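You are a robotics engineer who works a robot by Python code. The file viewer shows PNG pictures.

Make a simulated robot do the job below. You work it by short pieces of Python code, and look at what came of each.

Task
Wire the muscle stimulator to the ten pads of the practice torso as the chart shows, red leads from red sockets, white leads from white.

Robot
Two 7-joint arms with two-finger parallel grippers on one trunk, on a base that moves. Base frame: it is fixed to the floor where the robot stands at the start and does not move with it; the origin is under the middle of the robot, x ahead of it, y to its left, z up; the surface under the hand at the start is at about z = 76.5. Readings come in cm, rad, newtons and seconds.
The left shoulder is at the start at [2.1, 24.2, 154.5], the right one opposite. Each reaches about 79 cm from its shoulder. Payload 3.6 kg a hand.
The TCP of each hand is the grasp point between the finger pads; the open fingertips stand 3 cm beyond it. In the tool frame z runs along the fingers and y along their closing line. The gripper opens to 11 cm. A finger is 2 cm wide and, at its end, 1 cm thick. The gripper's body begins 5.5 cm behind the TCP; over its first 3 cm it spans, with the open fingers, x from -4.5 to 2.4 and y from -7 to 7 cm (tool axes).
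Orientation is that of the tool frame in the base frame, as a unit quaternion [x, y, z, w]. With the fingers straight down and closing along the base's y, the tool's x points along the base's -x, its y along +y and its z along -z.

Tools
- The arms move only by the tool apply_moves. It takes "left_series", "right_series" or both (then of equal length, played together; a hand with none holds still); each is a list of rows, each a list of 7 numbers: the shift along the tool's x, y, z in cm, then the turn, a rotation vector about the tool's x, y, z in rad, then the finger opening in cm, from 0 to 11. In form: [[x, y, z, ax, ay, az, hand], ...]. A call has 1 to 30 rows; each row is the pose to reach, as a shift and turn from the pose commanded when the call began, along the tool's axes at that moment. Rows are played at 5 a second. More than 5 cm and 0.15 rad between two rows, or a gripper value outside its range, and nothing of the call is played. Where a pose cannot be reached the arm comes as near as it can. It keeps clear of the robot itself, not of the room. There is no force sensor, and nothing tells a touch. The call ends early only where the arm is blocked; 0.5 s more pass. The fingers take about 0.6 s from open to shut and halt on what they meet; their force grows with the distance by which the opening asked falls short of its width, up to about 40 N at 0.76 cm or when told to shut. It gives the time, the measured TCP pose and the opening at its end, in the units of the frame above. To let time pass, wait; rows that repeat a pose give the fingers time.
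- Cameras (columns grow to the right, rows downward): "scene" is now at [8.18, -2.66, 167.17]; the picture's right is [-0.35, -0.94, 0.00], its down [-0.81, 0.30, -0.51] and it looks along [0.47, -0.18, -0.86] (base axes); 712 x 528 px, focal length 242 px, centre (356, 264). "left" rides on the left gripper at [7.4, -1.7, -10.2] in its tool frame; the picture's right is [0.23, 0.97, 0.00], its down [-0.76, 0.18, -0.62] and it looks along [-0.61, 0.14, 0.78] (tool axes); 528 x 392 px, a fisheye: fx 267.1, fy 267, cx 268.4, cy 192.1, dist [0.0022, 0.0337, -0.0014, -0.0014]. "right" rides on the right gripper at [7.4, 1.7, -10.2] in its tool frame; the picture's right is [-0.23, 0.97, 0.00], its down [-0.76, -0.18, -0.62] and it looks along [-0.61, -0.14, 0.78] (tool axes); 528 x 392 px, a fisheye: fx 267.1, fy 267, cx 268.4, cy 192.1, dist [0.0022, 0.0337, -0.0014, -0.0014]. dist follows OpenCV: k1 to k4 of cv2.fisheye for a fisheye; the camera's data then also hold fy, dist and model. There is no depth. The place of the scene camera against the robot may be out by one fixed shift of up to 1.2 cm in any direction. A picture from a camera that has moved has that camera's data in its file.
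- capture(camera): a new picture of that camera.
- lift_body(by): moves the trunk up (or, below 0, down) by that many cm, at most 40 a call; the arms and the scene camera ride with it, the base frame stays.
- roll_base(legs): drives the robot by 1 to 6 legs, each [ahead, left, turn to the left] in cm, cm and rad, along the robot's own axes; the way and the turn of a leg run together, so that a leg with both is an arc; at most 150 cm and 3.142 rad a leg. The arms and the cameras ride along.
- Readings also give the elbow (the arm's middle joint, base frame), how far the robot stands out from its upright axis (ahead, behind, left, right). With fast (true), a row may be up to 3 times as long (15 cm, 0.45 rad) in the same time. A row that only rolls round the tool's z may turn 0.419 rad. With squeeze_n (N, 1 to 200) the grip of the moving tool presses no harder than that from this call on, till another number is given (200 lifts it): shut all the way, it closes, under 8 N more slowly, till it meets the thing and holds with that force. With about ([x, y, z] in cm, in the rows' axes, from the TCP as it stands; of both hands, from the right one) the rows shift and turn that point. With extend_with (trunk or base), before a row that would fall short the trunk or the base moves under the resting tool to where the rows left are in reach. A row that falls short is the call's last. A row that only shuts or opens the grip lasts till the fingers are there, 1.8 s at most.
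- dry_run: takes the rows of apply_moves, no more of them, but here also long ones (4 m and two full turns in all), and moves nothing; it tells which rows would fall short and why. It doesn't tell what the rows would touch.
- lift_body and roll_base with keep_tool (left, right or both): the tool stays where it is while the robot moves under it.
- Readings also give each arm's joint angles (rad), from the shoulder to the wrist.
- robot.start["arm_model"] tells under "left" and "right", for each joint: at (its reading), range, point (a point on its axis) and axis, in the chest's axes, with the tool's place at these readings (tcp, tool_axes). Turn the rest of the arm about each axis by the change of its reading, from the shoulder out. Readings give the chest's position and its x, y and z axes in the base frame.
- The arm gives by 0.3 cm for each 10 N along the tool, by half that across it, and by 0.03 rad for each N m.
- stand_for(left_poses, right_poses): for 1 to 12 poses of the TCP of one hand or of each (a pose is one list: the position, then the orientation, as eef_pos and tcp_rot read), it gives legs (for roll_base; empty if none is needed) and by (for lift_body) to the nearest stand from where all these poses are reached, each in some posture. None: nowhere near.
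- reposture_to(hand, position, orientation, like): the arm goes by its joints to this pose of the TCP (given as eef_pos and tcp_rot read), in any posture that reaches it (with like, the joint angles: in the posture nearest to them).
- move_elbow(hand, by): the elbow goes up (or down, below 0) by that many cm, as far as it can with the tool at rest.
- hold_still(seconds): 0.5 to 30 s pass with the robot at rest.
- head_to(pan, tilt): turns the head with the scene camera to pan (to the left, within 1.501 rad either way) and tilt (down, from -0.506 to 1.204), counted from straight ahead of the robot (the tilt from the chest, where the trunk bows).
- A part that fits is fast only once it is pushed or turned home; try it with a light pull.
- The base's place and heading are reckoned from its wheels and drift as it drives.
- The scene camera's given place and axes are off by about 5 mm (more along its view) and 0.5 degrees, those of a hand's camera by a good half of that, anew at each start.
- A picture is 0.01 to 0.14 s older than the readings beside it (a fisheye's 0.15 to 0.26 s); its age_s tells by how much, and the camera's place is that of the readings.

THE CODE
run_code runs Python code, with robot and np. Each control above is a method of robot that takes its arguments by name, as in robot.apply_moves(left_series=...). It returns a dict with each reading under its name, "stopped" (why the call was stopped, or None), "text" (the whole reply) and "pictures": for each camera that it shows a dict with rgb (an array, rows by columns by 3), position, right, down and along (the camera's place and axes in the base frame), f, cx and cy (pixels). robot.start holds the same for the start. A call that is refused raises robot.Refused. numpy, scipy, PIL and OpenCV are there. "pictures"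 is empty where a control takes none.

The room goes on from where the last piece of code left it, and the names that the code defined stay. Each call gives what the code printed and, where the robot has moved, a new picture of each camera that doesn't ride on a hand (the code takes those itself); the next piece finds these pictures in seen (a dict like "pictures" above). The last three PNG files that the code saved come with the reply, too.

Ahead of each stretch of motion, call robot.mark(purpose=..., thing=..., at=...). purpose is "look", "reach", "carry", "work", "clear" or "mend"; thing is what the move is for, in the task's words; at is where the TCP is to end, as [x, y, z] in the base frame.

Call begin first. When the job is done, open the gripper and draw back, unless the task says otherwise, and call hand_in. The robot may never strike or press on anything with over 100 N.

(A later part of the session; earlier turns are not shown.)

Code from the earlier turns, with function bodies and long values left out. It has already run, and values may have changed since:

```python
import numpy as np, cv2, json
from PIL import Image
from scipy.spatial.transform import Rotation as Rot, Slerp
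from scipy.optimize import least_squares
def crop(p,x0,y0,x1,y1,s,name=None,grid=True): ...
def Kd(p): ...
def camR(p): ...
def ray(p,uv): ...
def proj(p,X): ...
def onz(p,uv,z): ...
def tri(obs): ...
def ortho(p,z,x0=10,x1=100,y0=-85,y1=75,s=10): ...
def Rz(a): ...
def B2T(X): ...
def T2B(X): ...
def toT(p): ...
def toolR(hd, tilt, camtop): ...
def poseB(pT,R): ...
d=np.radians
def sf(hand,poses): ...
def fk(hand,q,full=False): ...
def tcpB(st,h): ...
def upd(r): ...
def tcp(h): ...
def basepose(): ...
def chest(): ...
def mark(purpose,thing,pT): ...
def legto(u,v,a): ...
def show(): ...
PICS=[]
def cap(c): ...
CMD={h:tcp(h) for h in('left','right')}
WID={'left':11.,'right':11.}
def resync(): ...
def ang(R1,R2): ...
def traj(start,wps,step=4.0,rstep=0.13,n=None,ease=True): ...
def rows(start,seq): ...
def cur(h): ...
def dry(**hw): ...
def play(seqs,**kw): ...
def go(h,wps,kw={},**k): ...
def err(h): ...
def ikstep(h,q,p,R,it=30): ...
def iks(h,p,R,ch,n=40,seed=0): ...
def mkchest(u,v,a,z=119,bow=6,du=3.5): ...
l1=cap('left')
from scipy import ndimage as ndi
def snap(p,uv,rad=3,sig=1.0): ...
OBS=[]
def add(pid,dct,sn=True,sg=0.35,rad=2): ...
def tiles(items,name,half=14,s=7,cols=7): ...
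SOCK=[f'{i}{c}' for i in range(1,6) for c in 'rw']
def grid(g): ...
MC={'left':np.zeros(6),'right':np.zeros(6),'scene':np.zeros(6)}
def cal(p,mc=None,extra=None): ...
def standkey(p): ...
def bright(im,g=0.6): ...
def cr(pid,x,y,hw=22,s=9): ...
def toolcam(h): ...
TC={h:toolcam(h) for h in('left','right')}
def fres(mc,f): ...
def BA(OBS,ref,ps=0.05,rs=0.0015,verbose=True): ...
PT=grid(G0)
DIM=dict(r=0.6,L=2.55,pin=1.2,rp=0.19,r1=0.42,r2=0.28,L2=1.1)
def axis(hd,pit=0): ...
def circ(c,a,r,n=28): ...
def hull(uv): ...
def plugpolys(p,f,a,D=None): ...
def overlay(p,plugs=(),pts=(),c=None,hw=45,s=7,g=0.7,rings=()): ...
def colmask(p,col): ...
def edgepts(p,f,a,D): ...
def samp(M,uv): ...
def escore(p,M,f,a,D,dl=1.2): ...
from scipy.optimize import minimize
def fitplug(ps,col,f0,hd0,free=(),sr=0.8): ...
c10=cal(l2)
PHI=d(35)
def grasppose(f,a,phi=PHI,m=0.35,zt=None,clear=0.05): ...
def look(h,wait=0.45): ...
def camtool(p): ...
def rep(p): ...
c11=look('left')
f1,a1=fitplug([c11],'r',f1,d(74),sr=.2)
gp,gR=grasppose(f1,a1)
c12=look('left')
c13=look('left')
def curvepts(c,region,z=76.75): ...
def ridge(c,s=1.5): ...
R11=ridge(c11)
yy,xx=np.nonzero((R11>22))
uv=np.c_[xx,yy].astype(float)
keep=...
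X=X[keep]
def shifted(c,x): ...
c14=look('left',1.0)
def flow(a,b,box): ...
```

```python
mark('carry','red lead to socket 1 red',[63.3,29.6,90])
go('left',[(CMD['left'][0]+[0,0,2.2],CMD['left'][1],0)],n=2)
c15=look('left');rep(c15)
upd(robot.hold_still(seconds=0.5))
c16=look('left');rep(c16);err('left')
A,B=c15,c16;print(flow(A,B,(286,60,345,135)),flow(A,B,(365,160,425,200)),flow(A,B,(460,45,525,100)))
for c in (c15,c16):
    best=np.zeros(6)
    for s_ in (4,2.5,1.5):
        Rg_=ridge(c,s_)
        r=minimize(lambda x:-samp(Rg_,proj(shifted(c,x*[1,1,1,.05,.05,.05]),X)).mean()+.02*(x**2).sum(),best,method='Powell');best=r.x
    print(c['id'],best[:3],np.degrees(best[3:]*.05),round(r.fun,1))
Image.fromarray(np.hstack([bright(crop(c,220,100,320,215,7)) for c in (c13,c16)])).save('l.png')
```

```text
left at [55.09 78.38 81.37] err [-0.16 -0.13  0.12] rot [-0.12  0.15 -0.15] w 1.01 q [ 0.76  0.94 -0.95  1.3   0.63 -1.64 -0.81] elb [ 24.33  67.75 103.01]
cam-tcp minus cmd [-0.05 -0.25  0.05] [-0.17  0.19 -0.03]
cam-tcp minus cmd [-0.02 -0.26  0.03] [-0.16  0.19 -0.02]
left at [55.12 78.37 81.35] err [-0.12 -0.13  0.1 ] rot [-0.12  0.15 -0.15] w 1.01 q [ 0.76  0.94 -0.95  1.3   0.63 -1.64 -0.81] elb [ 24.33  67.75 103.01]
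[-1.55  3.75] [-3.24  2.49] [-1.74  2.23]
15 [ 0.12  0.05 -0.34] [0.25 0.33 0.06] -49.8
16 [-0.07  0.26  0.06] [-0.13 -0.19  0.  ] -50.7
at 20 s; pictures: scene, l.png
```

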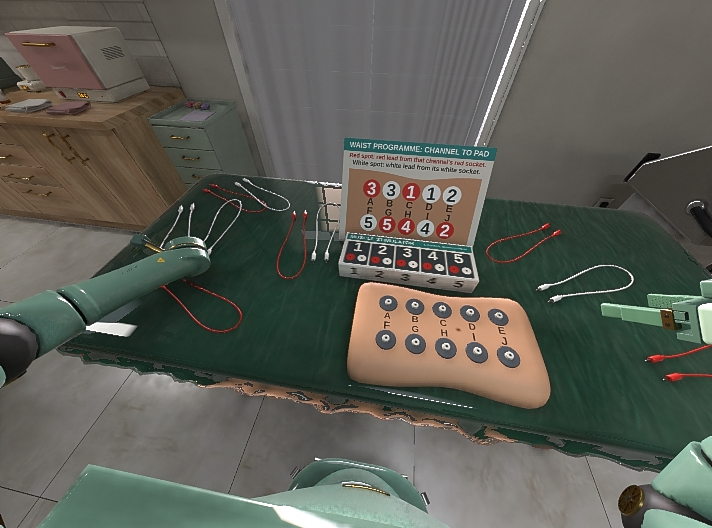

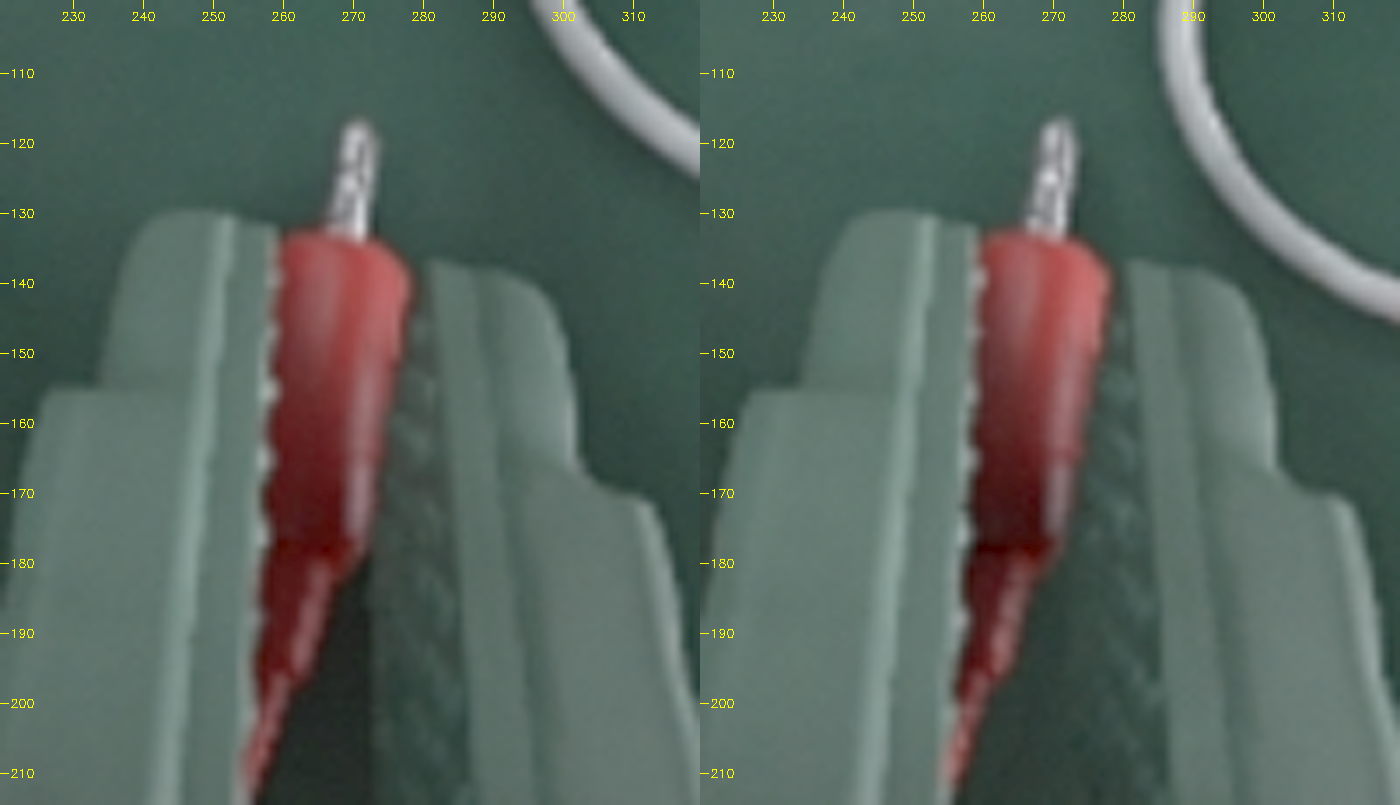

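```python
def Xset(c):
    Rr=ridge(c);yy,xx=np.nonzero(Rr>22);uv=np.c_[xx,yy].astype(float)
    X_=onz(c,uv,76.8)
    keep=(X_[:,0]>57.5)&(X_[:,0]<86)&(X_[:,1]>77)&(X_[:,1]<99)&(uv[:,1]<182)&(uv[:,0]>280)&~((uv[:,0]<345)&(uv[:,1]>145))&~((uv[:,0]>430)&(uv[:,1]>170))&~((uv[:,0]<405)&(uv[:,1]>160))&~((uv[:,0]>462)&(uv[:,1]<80))
    return uv[keep]
uv16=Xset(c16)
for zp in (76.75,77.25):
  Xa=onz(c16,uv16,zp)
  for c in (c10,c11,c13,cal(l1)):
    for rw in (.05,0.004):
      best=np.zeros(6)
      for s_ in (3,1.5):
        Rg_=ridge(c,s_ if c['id']!=5 else s_*.6)
        r=minimize(lambda x:-samp(Rg_,proj(shifted(c,x*[1,1,1,rw,rw,rw]),Xa)).mean()+.1*(x**2).sum(),best,method='Powell');best=r.x
      print(zp,c['id'],best[:3],np.degrees(best[3:]*rw),round(r.fun,1))
for c in (c13,c16):
    fitplug([c],'r',np.array([52.3,82.4,77.1]),d(78),free=('z',),sr=.5)
```

```text
76.75 10 [ 0.15 -0.14  0.22] [-0.2  -0.01  0.24] -42.6
76.75 10 [ 0.13 -0.16  0.14] [-0.03 -0.04  0.1 ] -42.6
76.75 11 [ 0.11 -0.22  0.05] [-0.05  0.35  0.06] -49.8
76.75 11 [ 0.02 -0.19 -0.03] [-0.06  0.04 -0.03] -49.8
76.75 13 [ 0.07 -0.12  0.17] [-0.12  0.04 -0.02] -49.3
76.75 13 [ 0.06 -0.13  0.15] [-0.08  0.01 -0.02] -49.3
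76.75 5 [-0.01  0.03  0.3 ] [-0.05  0.02 -0.01] -33.6
76.75 5 [-0.01  0.02  0.32] [-0.05  0.01 -0.02] -33.6
77.25 10 [ 0.19 -0.23  0.01] [-0.02  0.12  0.24] -42.6
77.25 10 [ 0.12 -0.2  -0.07] [ 0.03 -0.02  0.11] -42.6
77.25 11 [ 0.12 -0.21  0.05] [-0.04  0.35  0.05] -49.8
77.25 11 [ 0.03 -0.17 -0.04] [-0.06  0.04 -0.03] -49.8
77.25 13 [ 0.05 -0.1   0.23] [-0.17 -0.01 -0.03] -49.3
77.25 13 [ 0.06 -0.11  0.21] [-0.11 -0.   -0.03] -49.3
77.25 5 [ 0.01 -0.11 -0.5 ] [0.08 0.06 0.  ] -33.6
77.25 5 [-0.01 -0.1  -0.48] [0.06 0.04 0.01] -33.6
plug [52.09 82.47 77.07] hd 72.7 pit 0.0 score 0.66 {}
plug [52.23 82.11 77.59] hd 73.3 pit 0.0 score 0.71 {}
at 20 s; pictures: none, as the robot has not moved
```

```python
ZT=76.8;DIM.update(r=0.605,L=2.43,pin=1.42)
def TCc(h): return cal(TC[h])
def inhand(h,tipuv,phi=PHI,dep=0.6):
    c=TCc(h);dr=ray(c,tipuv)[0];a=np.array([np.sin(phi),0,np.cos(phi)]);n=np.array([np.cos(phi),0,-np.sin(phi)])
    p0=np.array([-1,0,2.9])+dep*n
    t=((p0-c['position'])@n)/(dr@n);tip=c['position']+t*dr
    return tip-a*DIM['pin'],a
def asTool(c):
    q=TCc(c['cam']);q['rgb']=c['rgb'];return q
fT,aT=inhand('left',(270.9,116.5));print(fT,aT)
Image.fromarray(overlay(asTool(c16),[(fT,aT)],hw=45,s=8)).save('l.png')
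def inspose(S,fT,aT,hd,above):
    # tool pose with plug vertical, pin tip 'above' cm over point S
    phi=np.arctan2(aT[0],aT[2]);R=toolR(hd,phi,False)
    a=R@aT;ax=np.cross(a,[0,0,-1.]);R=Rot.from_rotvec(ax).as_matrix()@R
    return np.array(S)+[0,0,above]-R@(fT+DIM['pin']*aT),R
def blend(Ra,Rb,t): return Slerp([0,1],Rot.from_matrix([Ra,Rb]))(t).as_matrix()
ip,iR=inspose(PT['1r'],fT,aT,0,2.0);print(ip,np.degrees(ang(gR,iR)))
R0=CMD['left'][1]
seq=traj(cur('left'),[(np.array([54,73,89.]),blend(R0,iR,.12),0),(np.array([54,48,96.]),blend(R0,iR,.62),0),(ip+[-.5,1.5,4.5],iR,0),(ip,iR,0)],step=3.6,rstep=.12)
print(len(seq),dry(left=seq))
```

```text
[0.37 0.03 3.8 ] [0.57 0.   0.82]
[63.61 29.53 89.27] 129.43926968240032
23 every row is in reach
at 20 s; pictures: scene, l.png
```

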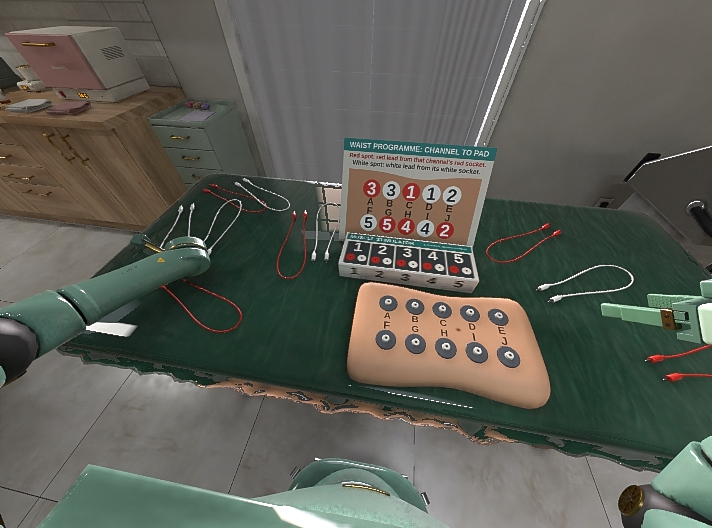

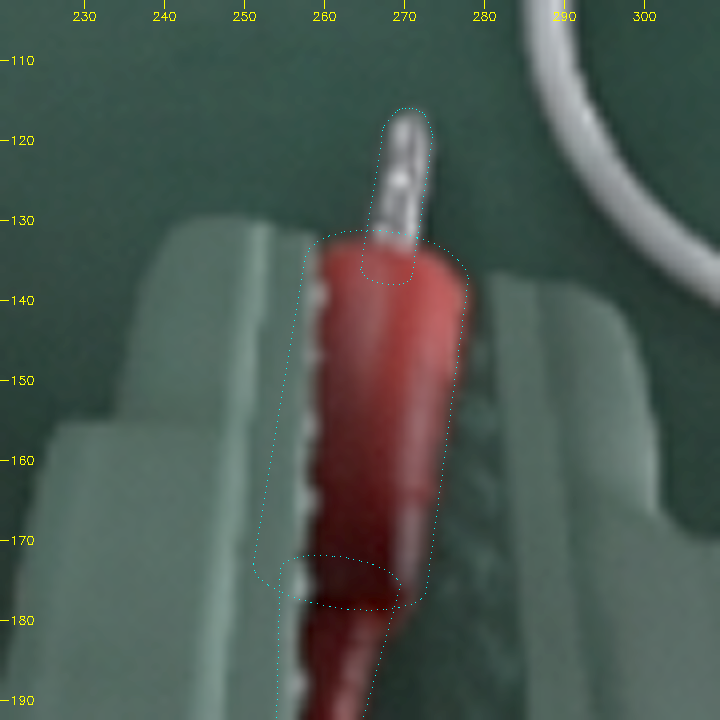

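```python
def settle(): upd(robot.hold_still(seconds=0.5))
play({'left':seq});settle();err('left')
c17=look('left',0);r17=look('right',0);s17=look('scene',0);rep(c17)
t,R=camtool(c17);fw=t+R@fT;aw=R@aT
Image.fromarray(bright(crop(c17,0,0,528,260,2.5),.8)).save('l.png')
Image.fromarray(np.hstack([overlay(c17,[(fw,aw)],pts=[PT[k] for k in SOCK],hw=60,s=5),overlay(r17,[(fw,aw)],pts=[PT[k] for k in SOCK],hw=30,s=10),overlay(s17,[(fw,aw)],pts=[PT[k] for k in SOCK],hw=30,s=10)])).save('r.png')
Image.fromarray(bright(crop(s17,120,150,480,370,4),.8)).save('s.png')
```

```text
left at [63.74 29.78 89.5 ] err [0.13 0.26 0.23] rot [-0.    0.01  0.4 ] w 1.0 q [ 0.97  0.32 -0.95  1.61  0.92 -1.79  1.47] elb [35.12 51.49 98.82]
cam-tcp minus cmd [0.19 0.27 0.21] [-0.06 -0.01  0.25]
at 26 s; pictures: scene, l.png, r.png, s.png
```

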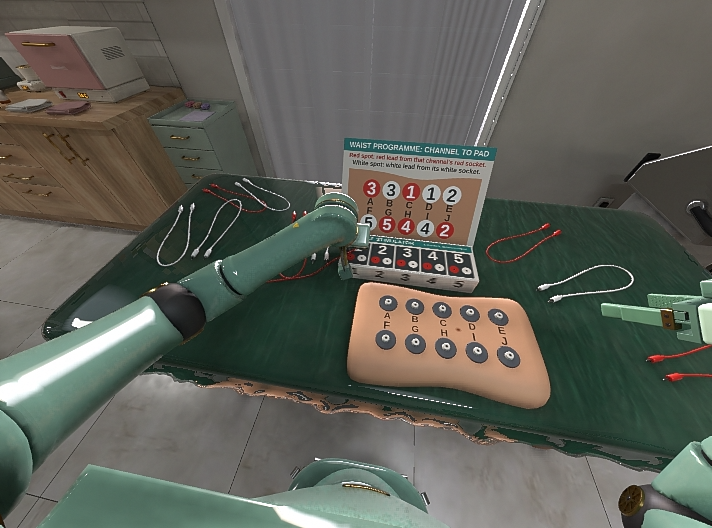

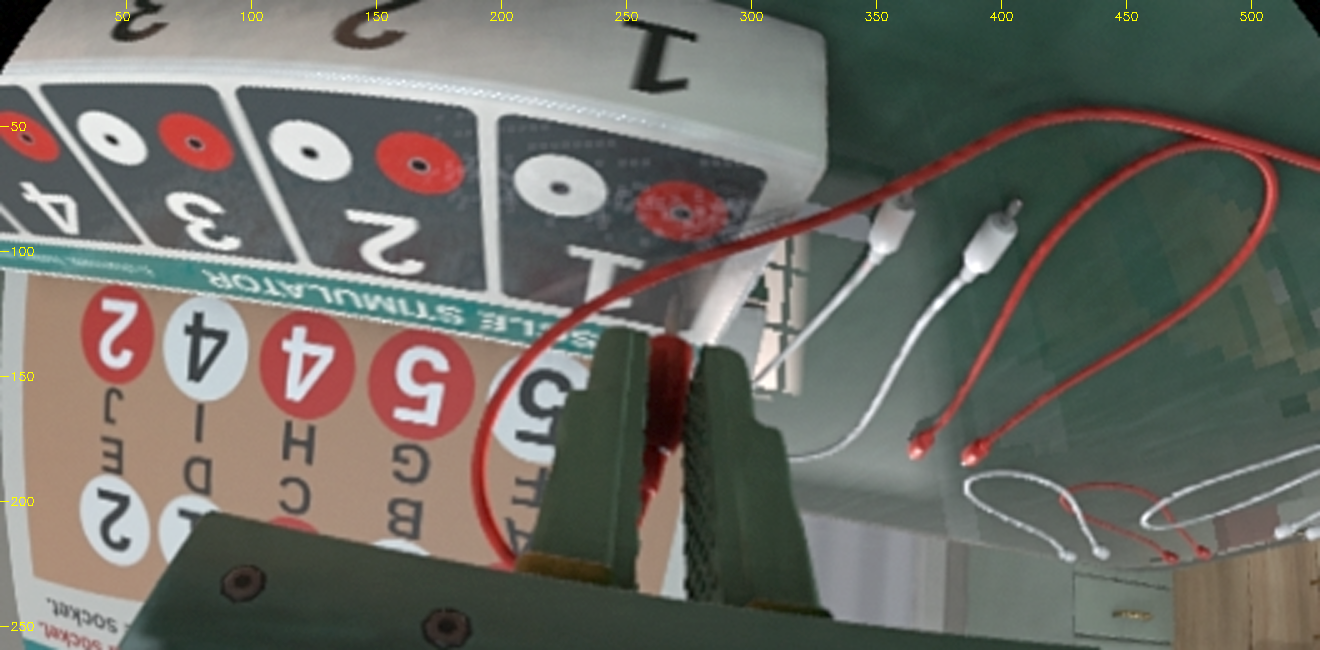

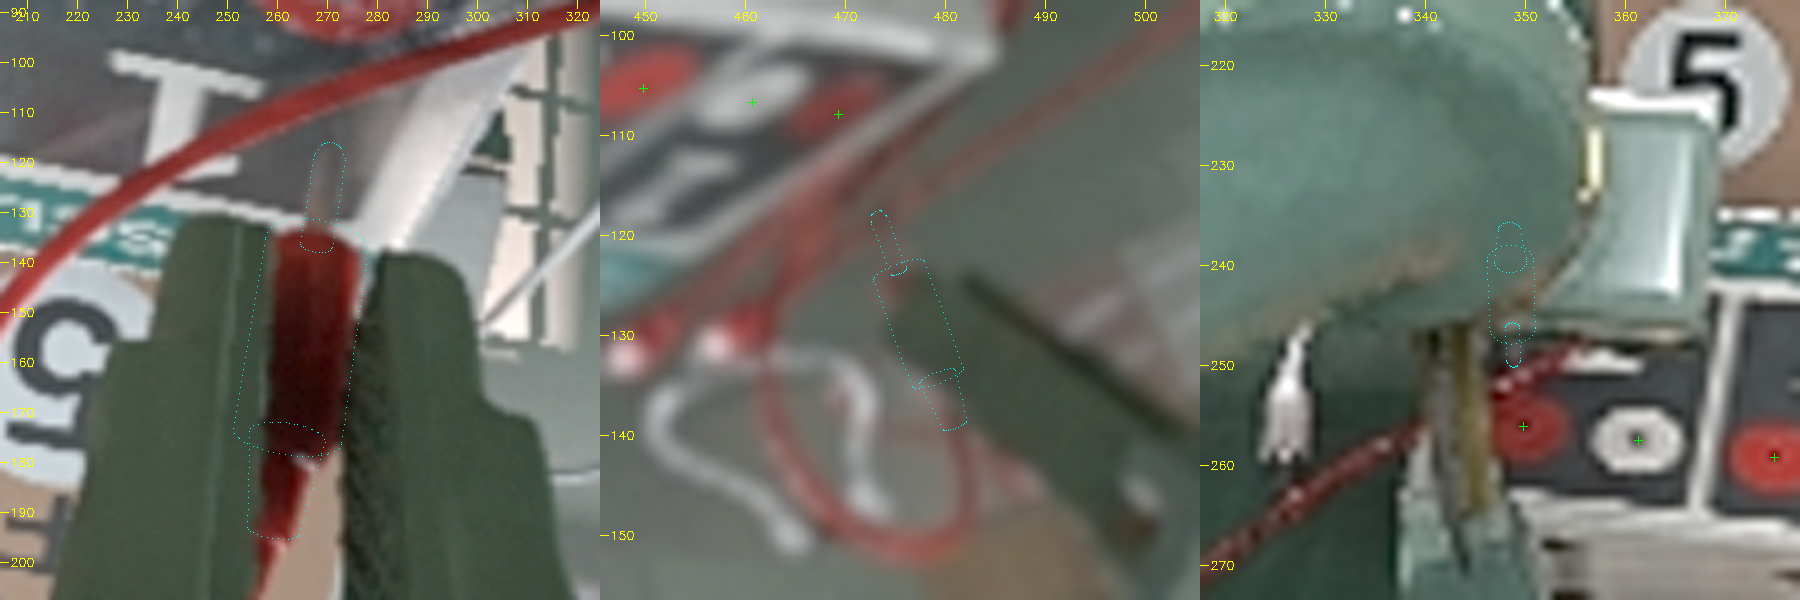

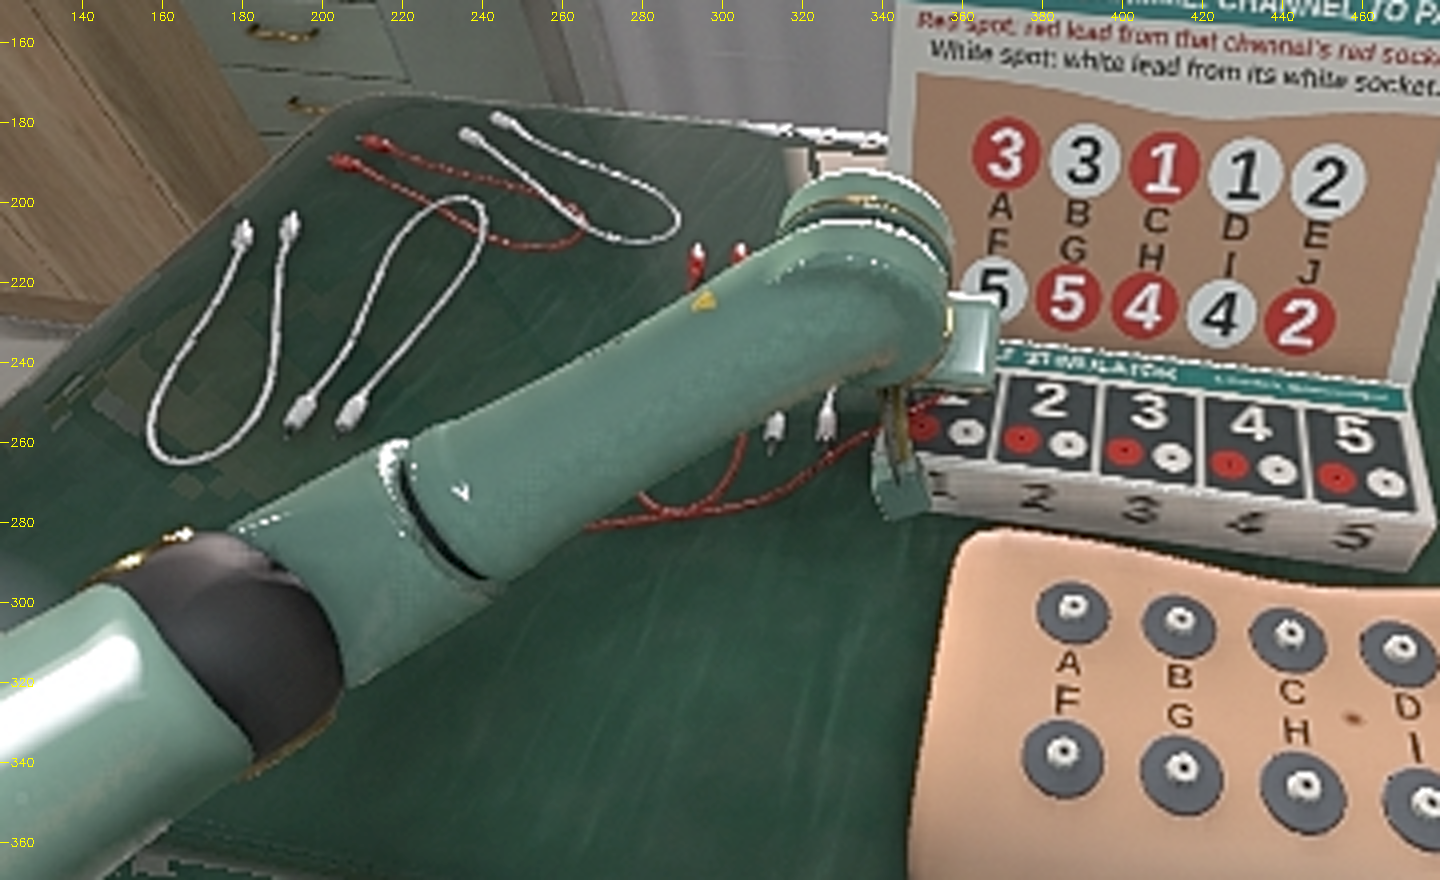

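```python
def detect(c,names,rad=5,thr=6,pts=None):
    pts=pts or PT;out={}
    for k in names:
        uv=proj(c,pts[k])[0]
        if not(4<uv[0]<c['rgb'].shape[1]-4 and 4<uv[1]<c['rgb'].shape[0]-4):continue
        dist=np.linalg.norm(pts[k]-c['position']);sg=max(0.9,0.2*267/dist*0.55)
        q,sc=snap(c,uv,rad,sg)
        if sc>thr: out[k]=q
    return out
det=detect(c17,SOCK[:7]);print({k:(v,v-proj(c17,PT[k])[0]) for k,v in det.items()})
tiles([(c17,v,k) for k,v in det.items()],'s.png',half=12,s=7)
for k,v in det.items(): OBS.append((c17['id'],k,v,0.35))
OBS=[o for o in OBS if not(o[0]==5 or o[1] in('tR1','tW1a','tW1b','tR2a','tR2b'))]
for p in PICS: p.setdefault('stand',1)
U=BA(OBS,1,ps=0.15,rs=0.003,verbose=2)
```

```text
{'1r': (array([272.69,  85.44]), array([ 0.89, -0.78])), '1w': (array([222.31,  74.69]), array([-0.33, -1.21])), '2r': (array([167.31,  65.81]), array([ 0.87, -1.04])), '2w': (array([123.56,  60.69]), array([ 1.12, -1.04])), '3r': (array([77.69, 57.06]), array([ 0.76, -1.04])), '3w': (array([44.44, 55.56]), array([ 1.01, -0.91])), '4r': (array([10.06, 54.81]), array([ 0.24, -0.9 ]))}
grid [52.088  5.811 83.395  0.007  9.     6.197 65.422 14.    82.373 -0.009  6.998  3.236] 
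 sd [0.127 0.083 0.135 0.002 0.035 0.02  0.151 0.098 0.144 0.003 0.024 0.025]
left [0.134 0.013 0.118] [-0.242  0.058 -0.13 ] sd [0.046 0.083 0.096] [0.203 0.155 0.106]
right [-0.286  0.035  0.01 ] [ 0.115 -0.067 -0.054] sd [0.042 0.074 0.095] [0.149 0.135 0.089]
scene [0.06  0.667 0.506] [-0.347  0.098 -0.07 ] sd [0.321 0.313 0.253] [0.284 0.297 0.217]
tW5a [ 62.48  -23.89   77.177] [0.316 0.144 0.325]
tW5b [ 66.079 -21.933  77.03 ] [0.344 0.144 0.327]
finger [ 0.993  0.104  2.942 -0.006] [0.012 0.025 0.089 0.048] 0.656379588046633
stands {0: array([ 0.106,  0.1  , -0.001])}
0 left rms 0.09 [ 0.032 -0.029 -0.029] [-0.045 -0.013  0.019]
1 right rms 0.1 [-0.011  0.035  0.037] [-0.005  0.01   0.018]
2 left rms 0.08 [ 0.012 -0.015  0.006] [-0.019  0.003  0.033]
3 right rms 0.07 [0.    0.132 0.082] [-0.07  -0.048  0.019]
6 right rms 0.25 [ 0.083 -0.013 -0.012] [ 0.032  0.051 -0.   ]
8 right rms 0.13 [-0.051 -0.011 -0.111] [0.053 0.012 0.051]
9 scene rms 0.07 [0.003 0.028 0.022] [-0.037  0.011 -0.008]
17 left rms 0.32 [ 0.014  0.032 -0.008] [-0.018  0.017  0.033]
at 26 s; pictures: s.png
```

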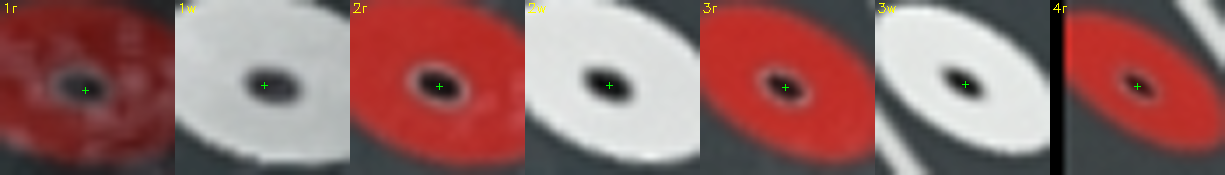

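```python
def patch(c,X,half=1.6,s=40):
    n=int(half*s);g=np.arange(-n,n+1)/s;uu,vv=np.meshgrid(g,g,indexing='ij')
    uv=proj(c,np.c_[X[0]+uu.ravel(),X[1]+vv.ravel(),np.full(uu.size,X[2])]).reshape(*uu.shape,2).astype(np.float32)
    return cv2.remap(c['rgb'],uv[...,0],uv[...,1],cv2.INTER_CUBIC),g
_g=np.arange(-22,23)/40;_r=np.hypot(*np.meshgrid(_g,_g))
_in=np.clip((0.2-_r)*20+.5,0,1);_out=np.clip((_r-.24)*20+.5,0,1)*np.clip((.5-_r)*20+.5,0,1)
KER=(_out/_out.sum()-_in/_in.sum()).astype(np.float32)
def hole(c,X,sr=0.7):
    im,g=patch(c,X);ch=im[...,0].astype(np.float32);Rr=cv2.filter2D(ch,-1,KER)
    # demand a ring all round
    mn=None
    for k in range(6):
        an=np.arctan2(*np.meshgrid(_g,_g));sec=_out*(np.cos(an-k*np.pi/3)>.6)
        v=cv2.filter2D(ch,-1,(sec/sec.sum()-_in/_in.sum()).astype(np.float32));mn=v if mn is None else np.minimum(mn,v)
    ok=(np.hypot(*np.meshgrid(g,g))<sr)
    i0=np.unravel_index(np.where(ok,mn,-1e9).argmax(),mn.shape)
    ok=np.hypot(*np.meshgrid(g-g[i0[1]],g-g[i0[0]]))<.12
    i,j=np.unravel_index(np.where(ok,Rr,-1e9).argmax(),Rr.shape)
    pk=lambda a,b,c_:np.clip(0.5*(a-c_)/min(a-2*b+c_,-1e-6),-1,1)
    Y=X+[g[i]+pk(Rr[i-1,j],Rr[i,j],Rr[i+1,j])/40,g[j]+pk(Rr[i,j-1],Rr[i,j],Rr[i,j+1])/40,0]
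    return proj(c,Y)[0],float(mn[i0])
def detect(c,names,sr=.7,thr=14):
    out={};H_,W_=c['rgb'].shape[:2]
    for k in names:
        uv=proj(c,PT[k])[0]
        if not(6<uv[0]<W_-6 and 6<uv[1]<H_-6):continue
        q,sc=hole(c,PT[k],sr)
        if sc>thr: out[k]=q
    return out
def pnp(c,det,sp=.4,sr=.004,verbose=True):
    ks=list(det);X=np.array([PT[k] for k in ks]);uv=np.array([det[k] for k in ks])
    r=least_squares(lambda x:np.r_[((proj(shifted(c,x),X)-uv)/.25).ravel(),x[:3]/sp,x[3:]/sr],np.zeros(6),loss='soft_l1',f_scale=2)
    q=shifted(c,r.x)
    if verbose: print('pnp',ks,'shift',r.x[:3],np.degrees(r.x[3:]),'res',np.linalg.norm(proj(q,X)-uv,axis=1))
    return q
def truetool(c):
    tc=TCc(c['cam']);R=camR(c)@camR(tc).T;return c['position']-R@tc['position'],R
det=detect(c17,SOCK[:7]);tiles([(c17,v,k) for k,v in det.items()],'s.png',half=12,s=7)
OBS=[o for o in OBS if o[0]!=17]+[(17,k,v,.3) for k,v in det.items()]
U=BA(OBS,1,ps=0.15,rs=0.003,verbose=0);MC.update(U[1]);G0=U[0].copy();print(G0)
G0[[4,5,10,11]]=[9,6.2,7,3.2];PT=grid(G0)
q=pnp(cal(PICS[17]),det)
fT,aT=inhand('left',(270.7,117.6));print(fT)
t,R=truetool(q);tip=t+R@(fT+DIM['pin']*aT);print('tip-hole',tip-PT['1r'],R@aT)
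Image.fromarray(overlay(asTool(c16),[(fT,aT)],hw=45,s=8)).save('l.png')
```

```text
[52.08  5.81 83.4   0.01  9.    6.2  65.42 14.   82.37 -0.01  7.    3.21]
pnp ['1r', '1w', '2r', '2w', '3r', '3w', '4r'] shift [0.01 0.01 0.03] [ 0.06 -0.    0.01] res [0.07 0.16 0.09 0.04 0.07 0.01 0.06]
[0.35 0.02 3.78]
tip-hole [0.13 0.24 2.43] [ 0. -0. -1.]
at 26 s; pictures: s.png, l.png
```

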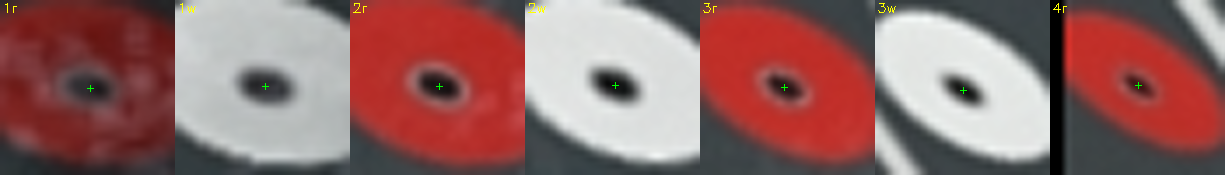

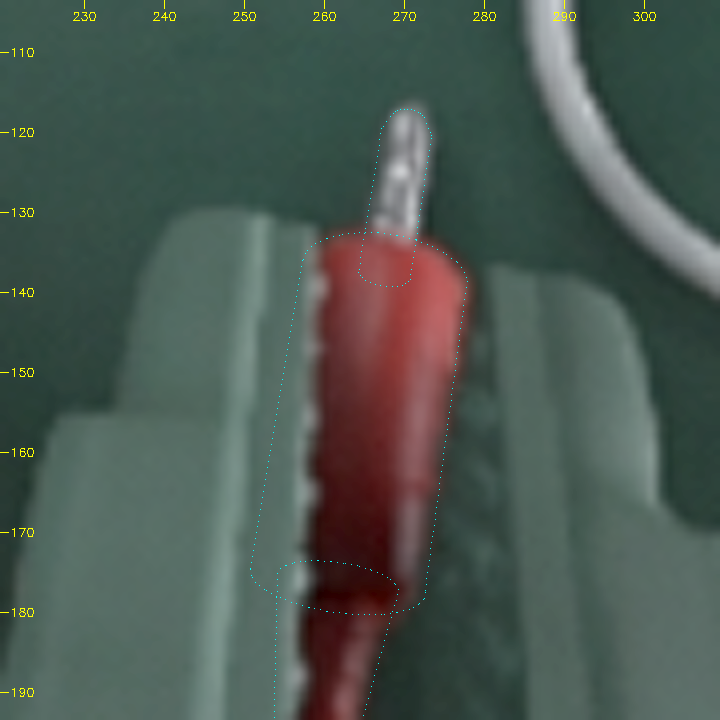

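```python
rr=cal(PICS[r17['id']])
im=bright(crop(rr,445,85,505,160,10))
for uv,col in(((272,103.5),(0,255,0)),((245,116),(0,255,255)),((300,95),(255,255,0))):
    dr=ray(q,uv)[0]
    for z in (82.6,83.5,84.5,85.5):
        X_=q['position']+dr*(z-q['position'][2])/dr[2];w=(proj(rr,X_)[0]-[445,85]+.5)*10
        cv2.circle(im,tuple(w.astype(int).tolist()),3,col,-1);print(uv,X_)
Image.fromarray(im).save('r.png')
```

```text
(272, 103.5) [67.26 29.97 82.6 ]
(272, 103.5) [66.02 29.82 83.5 ]
(272, 103.5) [64.63 29.66 84.5 ]
(272, 103.5) [63.25 29.5  85.5 ]
(245, 116) [69.63 28.34 82.6 ]
(245, 116) [68.19 28.32 83.5 ]
(245, 116) [66.59 28.31 84.5 ]
(245, 116) [64.99 28.29 85.5 ]
(300, 95) [65.6  31.49 82.6 ]
(300, 95) [64.49 31.22 83.5 ]
(300, 95) [63.25 30.92 84.5 ]
(300, 95) [62.02 30.62 85.5 ]
at 26 s; pictures: r.png
```

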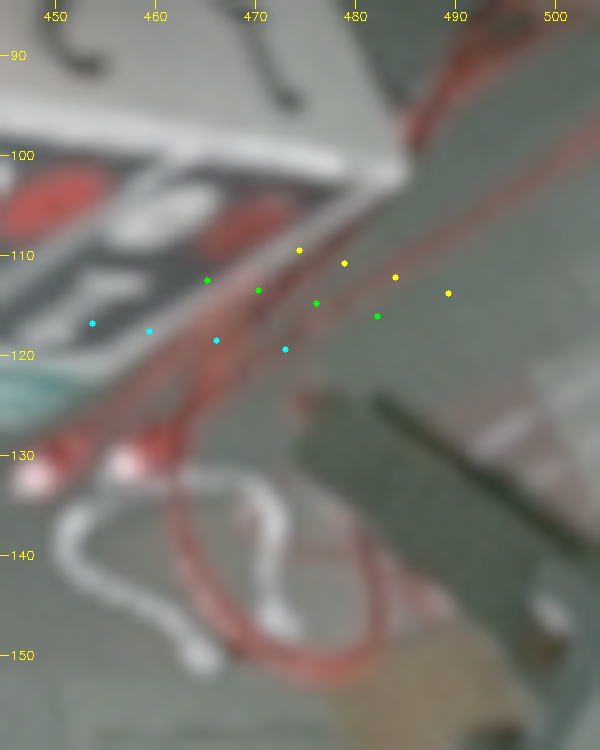

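```python
H='left'
base=CMD[H][0]-(tip-PT['1r']);iR=CMD[H][1]   # command at which the tip sits at the hole's mouth
mark('carry','red lead to socket 1 red',base+[0,0,.4])
go(H,[(base+[-1.4,-.6,1.8],iR,0),(base+[-1.3,-.6,.4],iR,0),(base+[2.0,1.0,.35],iR,0),(base+[0,0,.4],iR,0)],step=1.3);settle()
def check(h,target,names,show=True):
    c=look(h,0);det=detect(c,names);q=pnp(c,det);t,R=truetool(q);fw=t+R@fT;aw=R@aT;e=fw+DIM['pin']*aw-PT[target]
    print('tip-hole',e,'axis',aw)
    if show:
        Image.fromarray(np.hstack([bright(crop(q,60,0,480,240,2.5),.8),overlay(q,[(fw,aw)],pts=[PT[target]],c=proj(q,fw+aw*.3)[0],hw=37.5,s=8)[:600,:600]])).save('l.png')
    return e,q
e,q=check(H,'1r',SOCK[1:7])
```

```text
left at [63.74 29.26 87.48] err [ 0.26 -0.03  0.24] rot [-0.    0.01  0.4 ] w 1.0 q [ 0.94  0.3  -0.97  1.58  0.85 -1.73  1.45] elb [34.33 51.05 98.07]
pnp ['1w', '2r', '2w', '3r', '3w'] shift [-0.12  0.1  -0.02] [0.08 0.01 0.01] res [0.05 0.05 0.1  0.06 0.06]
tip-hole [-0.04 -0.29  0.28] axis [ 0. -0. -1.]
at 29 s; pictures: scene, l.png
```

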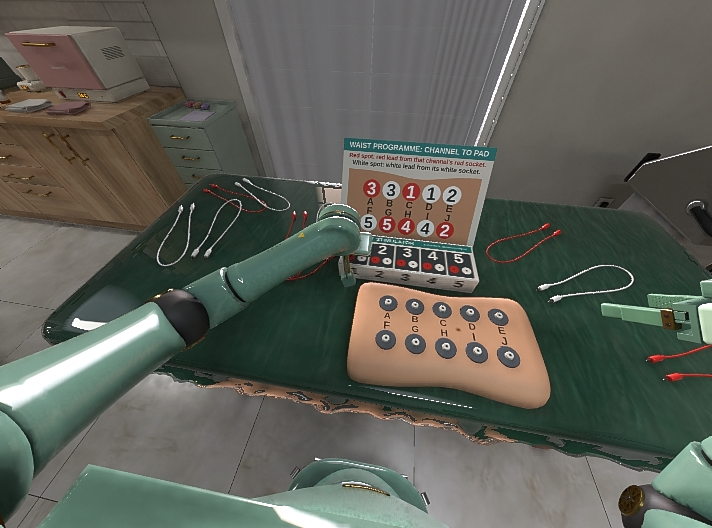

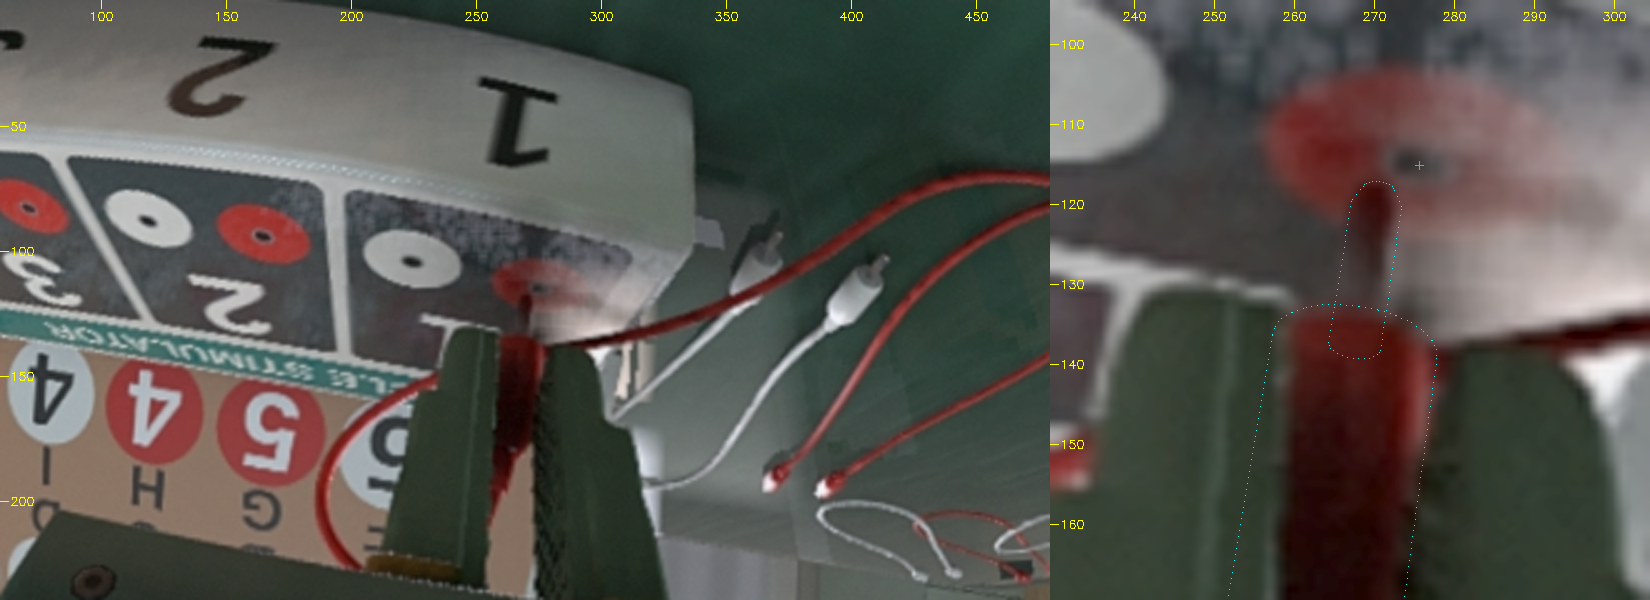

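```python
def nudge(h,dv,n=1,w=None,st=True):
    p0,R0=CMD[h];w=WID[h] if w is None else w
    play({h:[(p0+np.array(dv)*(i+1)/n,R0,w) for i in range(n)]})
    if st: settle()
nudge(H,-e+[0,0,.15]);e,q=check(H,'1r',SOCK[1:7])
```

```text
pnp ['1w', '2r', '2w', '3r', '3w'] shift [ 0.07 -0.04 -0.04] [ 0.07 -0.    0.02] res [0.07 0.08 0.03 0.05 0.07]
tip-hole [0.07 0.02 0.22] axis [ 0. -0. -1.]
at 30 s; pictures: scene, l.png
```

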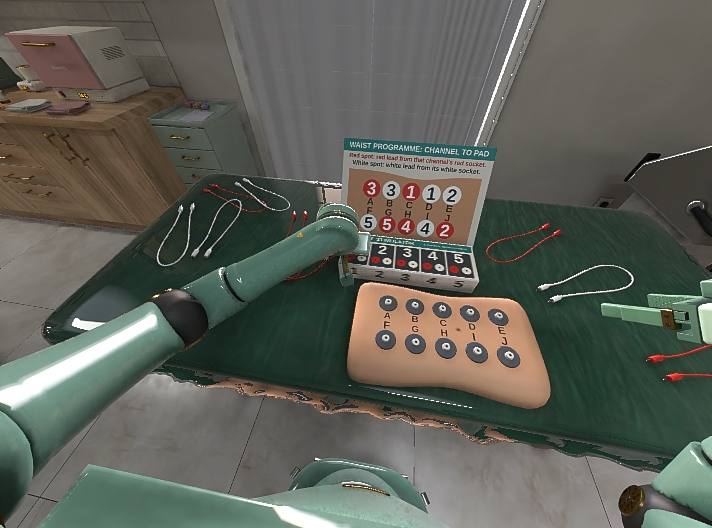

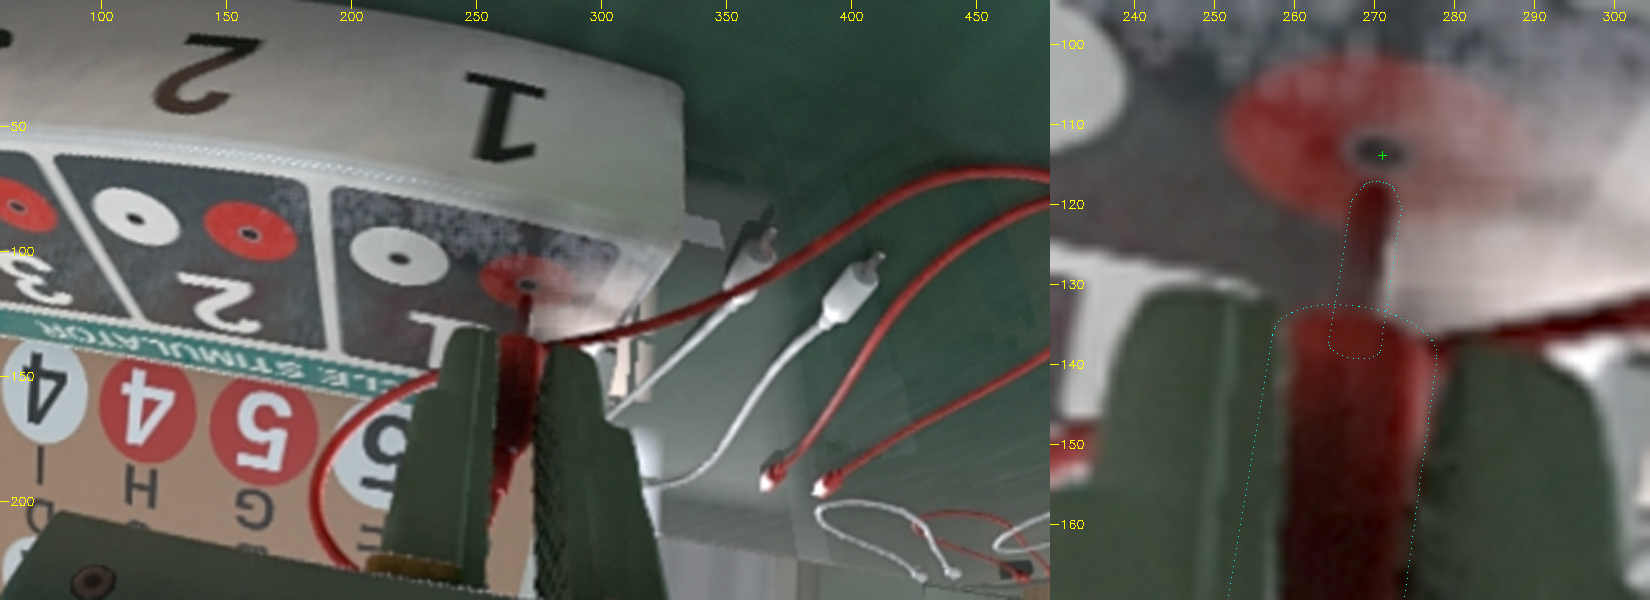

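```python
mark('work','press red plug into socket 1 red',CMD[H][0]+[0,0,-1.9])
nudge(H,[-.06,-.02,-.9],n=2);e,q=check(H,'1r',SOCK[1:7]);err(H)
```

```text
pnp ['1w', '2r', '2w', '3r', '3w'] shift [-0.03  0.03  0.02] [ 0.08 -0.    0.01] res [0.07 0.06 0.08 0.05 0.05]
tip-hole [ 0.02  0.01 -0.48] axis [ 0.01  0.   -1.  ]
left at [63.64 29.59 86.58] err [0.18 0.03 0.37] rot [ 0.18 -0.22  0.31] w 1.0 q [ 0.94  0.32 -0.99  1.57  0.84 -1.69  1.46] elb [34.26 51.56 98.2 ]
at 31 s; pictures: scene, l.png
```

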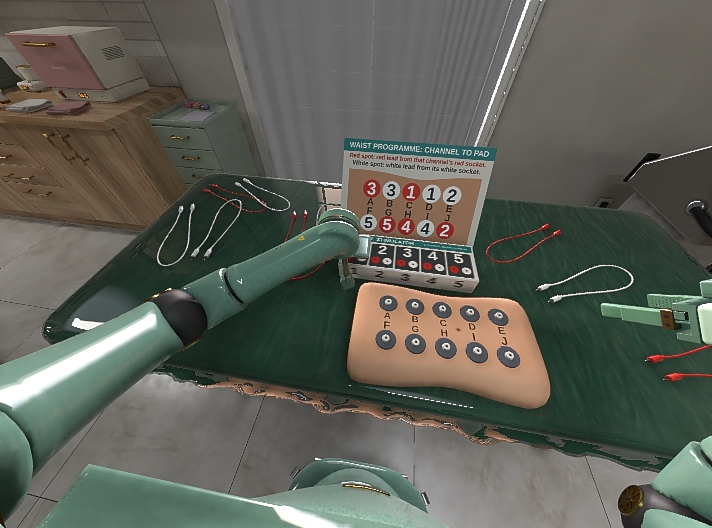

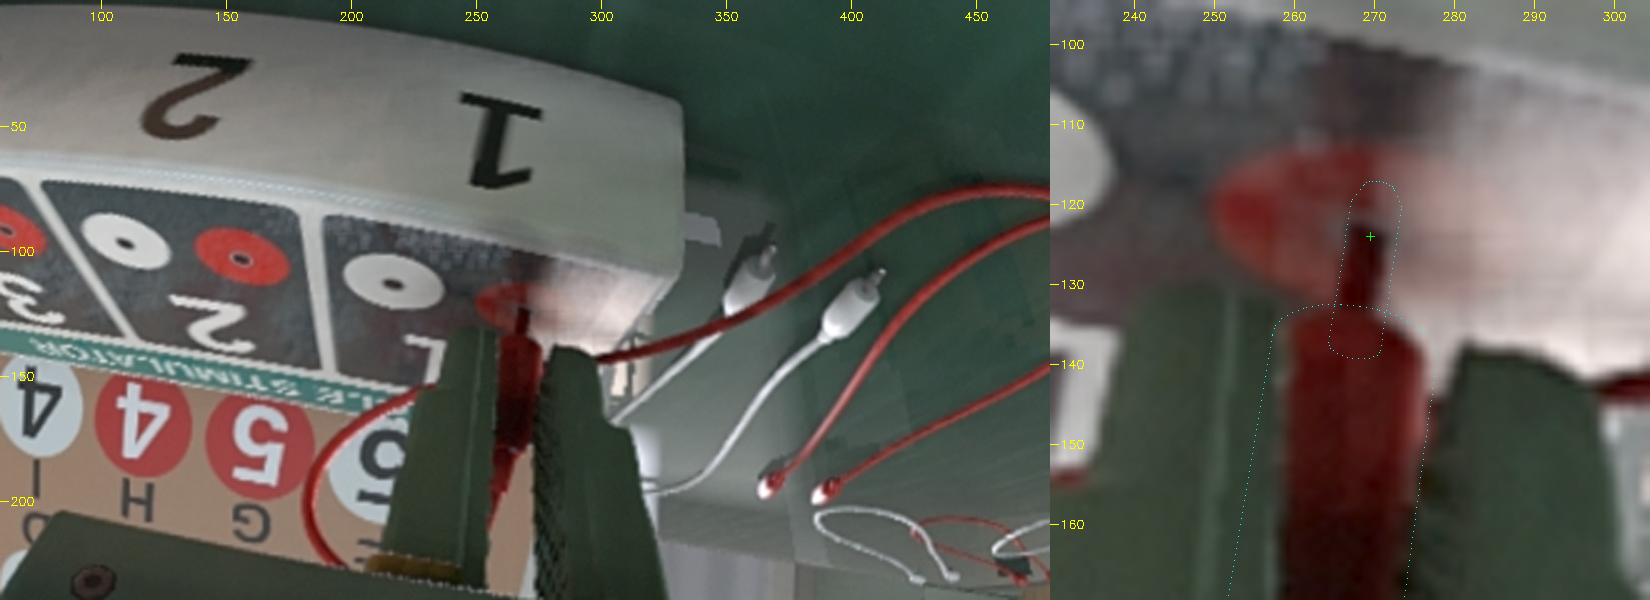

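```python
nudge(H,[0,0,-1.3],n=3);e,q=check(H,'1r',SOCK[1:7]);err(H)
```

```text
pnp ['1w', '2r', '2w', '3r', '3w'] shift [-0.04 -0.01 -0.11] [ 0.11  0.01 -0.01] res [0.06 0.06 0.06 0.04 0.05]
tip-hole [ 0.02  0.01 -1.44] axis [ 0.01 -0.   -1.  ]
left at [63.67 29.62 85.63] err [0.21 0.06 0.72] rot [-0.09 -0.75  0.33] w 1.0 q [ 0.93  0.32 -1.    1.55  0.8  -1.65  1.44] elb [33.86 51.35 97.73]
at 33 s; pictures: scene, l.png
```

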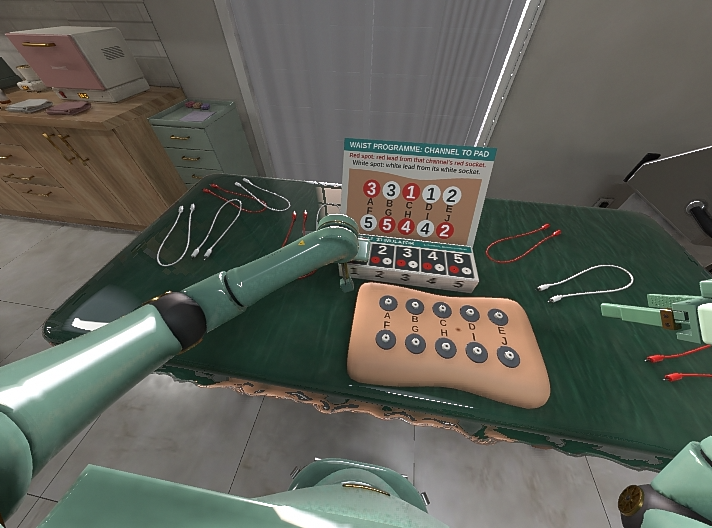

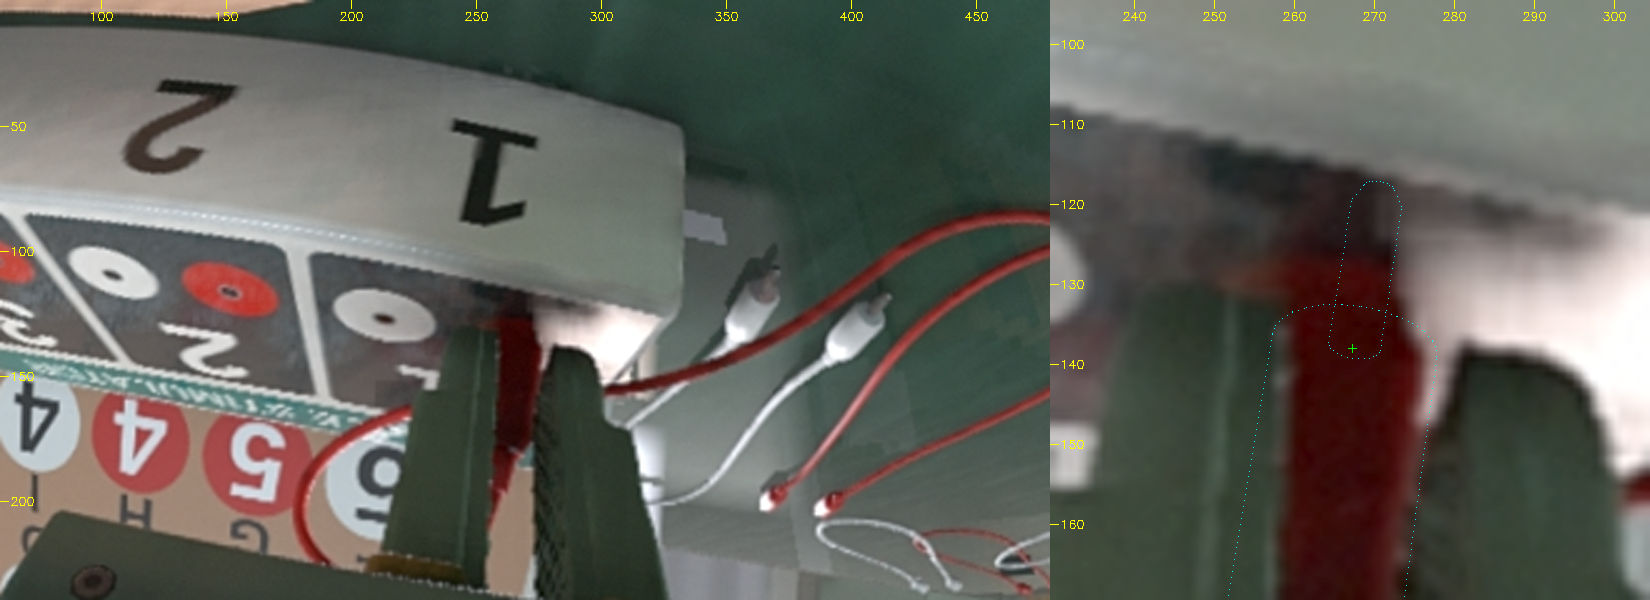

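```python
nudge(H,[0,0,-.25]);e,q=check(H,'1r',SOCK[1:7],False);err(H)
z0=CMD[H][0][2]
nudge(H,[0,0,.95],n=2);e,q=check(H,'1r',SOCK[1:7],False);err(H)
nudge(H,[0,0,.2]);e,q=check(H,'1r',SOCK[1:7]);err(H)
```

```text
pnp ['1w', '2r', '2w', '3r', '3w'] shift [-0.06  0.04  0.04] [ 0.16 -0.   -0.02] res [0.08 0.07 0.06 0.02 0.06]
tip-hole [ 0.    0.01 -1.43] axis [ 0.02 -0.   -1.  ]
left at [63.65 29.62 85.62] err [0.18 0.07 0.96] rot [-0.2  -1.17  0.13] w 1.0 q [ 0.93  0.32 -1.    1.56  0.79 -1.64  1.44] elb [34.04 51.56 97.78]
pnp ['1w', '2r', '2w', '3r', '3w'] shift [-0.09  0.02  0.05] [ 0.13 -0.   -0.03] res [0.09 0.08 0.07 0.07 0.06]
tip-hole [-0.02  0.02 -1.42] axis [ 0.01 -0.   -1.  ]
left at [63.67 29.62 85.66] err [0.21 0.06 0.05] rot [-0.11 -0.27  0.1 ] w 1.0 q [ 0.93  0.32 -1.    1.56  0.81 -1.66  1.44] elb [33.72 51.38 97.73]
pnp ['1w', '2r', '2w', '3r', '3w'] shift [ 0.04 -0.07  0.01] [ 0.1  -0.   -0.06] res [0.06 0.02 0.05 0.05 0.03]
tip-hole [-0.06  0.03 -1.4 ] axis [-0. -0. -1.]
left at [63.68 29.62 85.67] err [ 0.22  0.07 -0.14] rot [-0.17  0.05  0.09] w 1.0 q [ 0.93  0.32 -0.99  1.55  0.82 -1.66  1.44] elb [34.01 51.35 97.76]
at 36 s; pictures: scene, l.png
```

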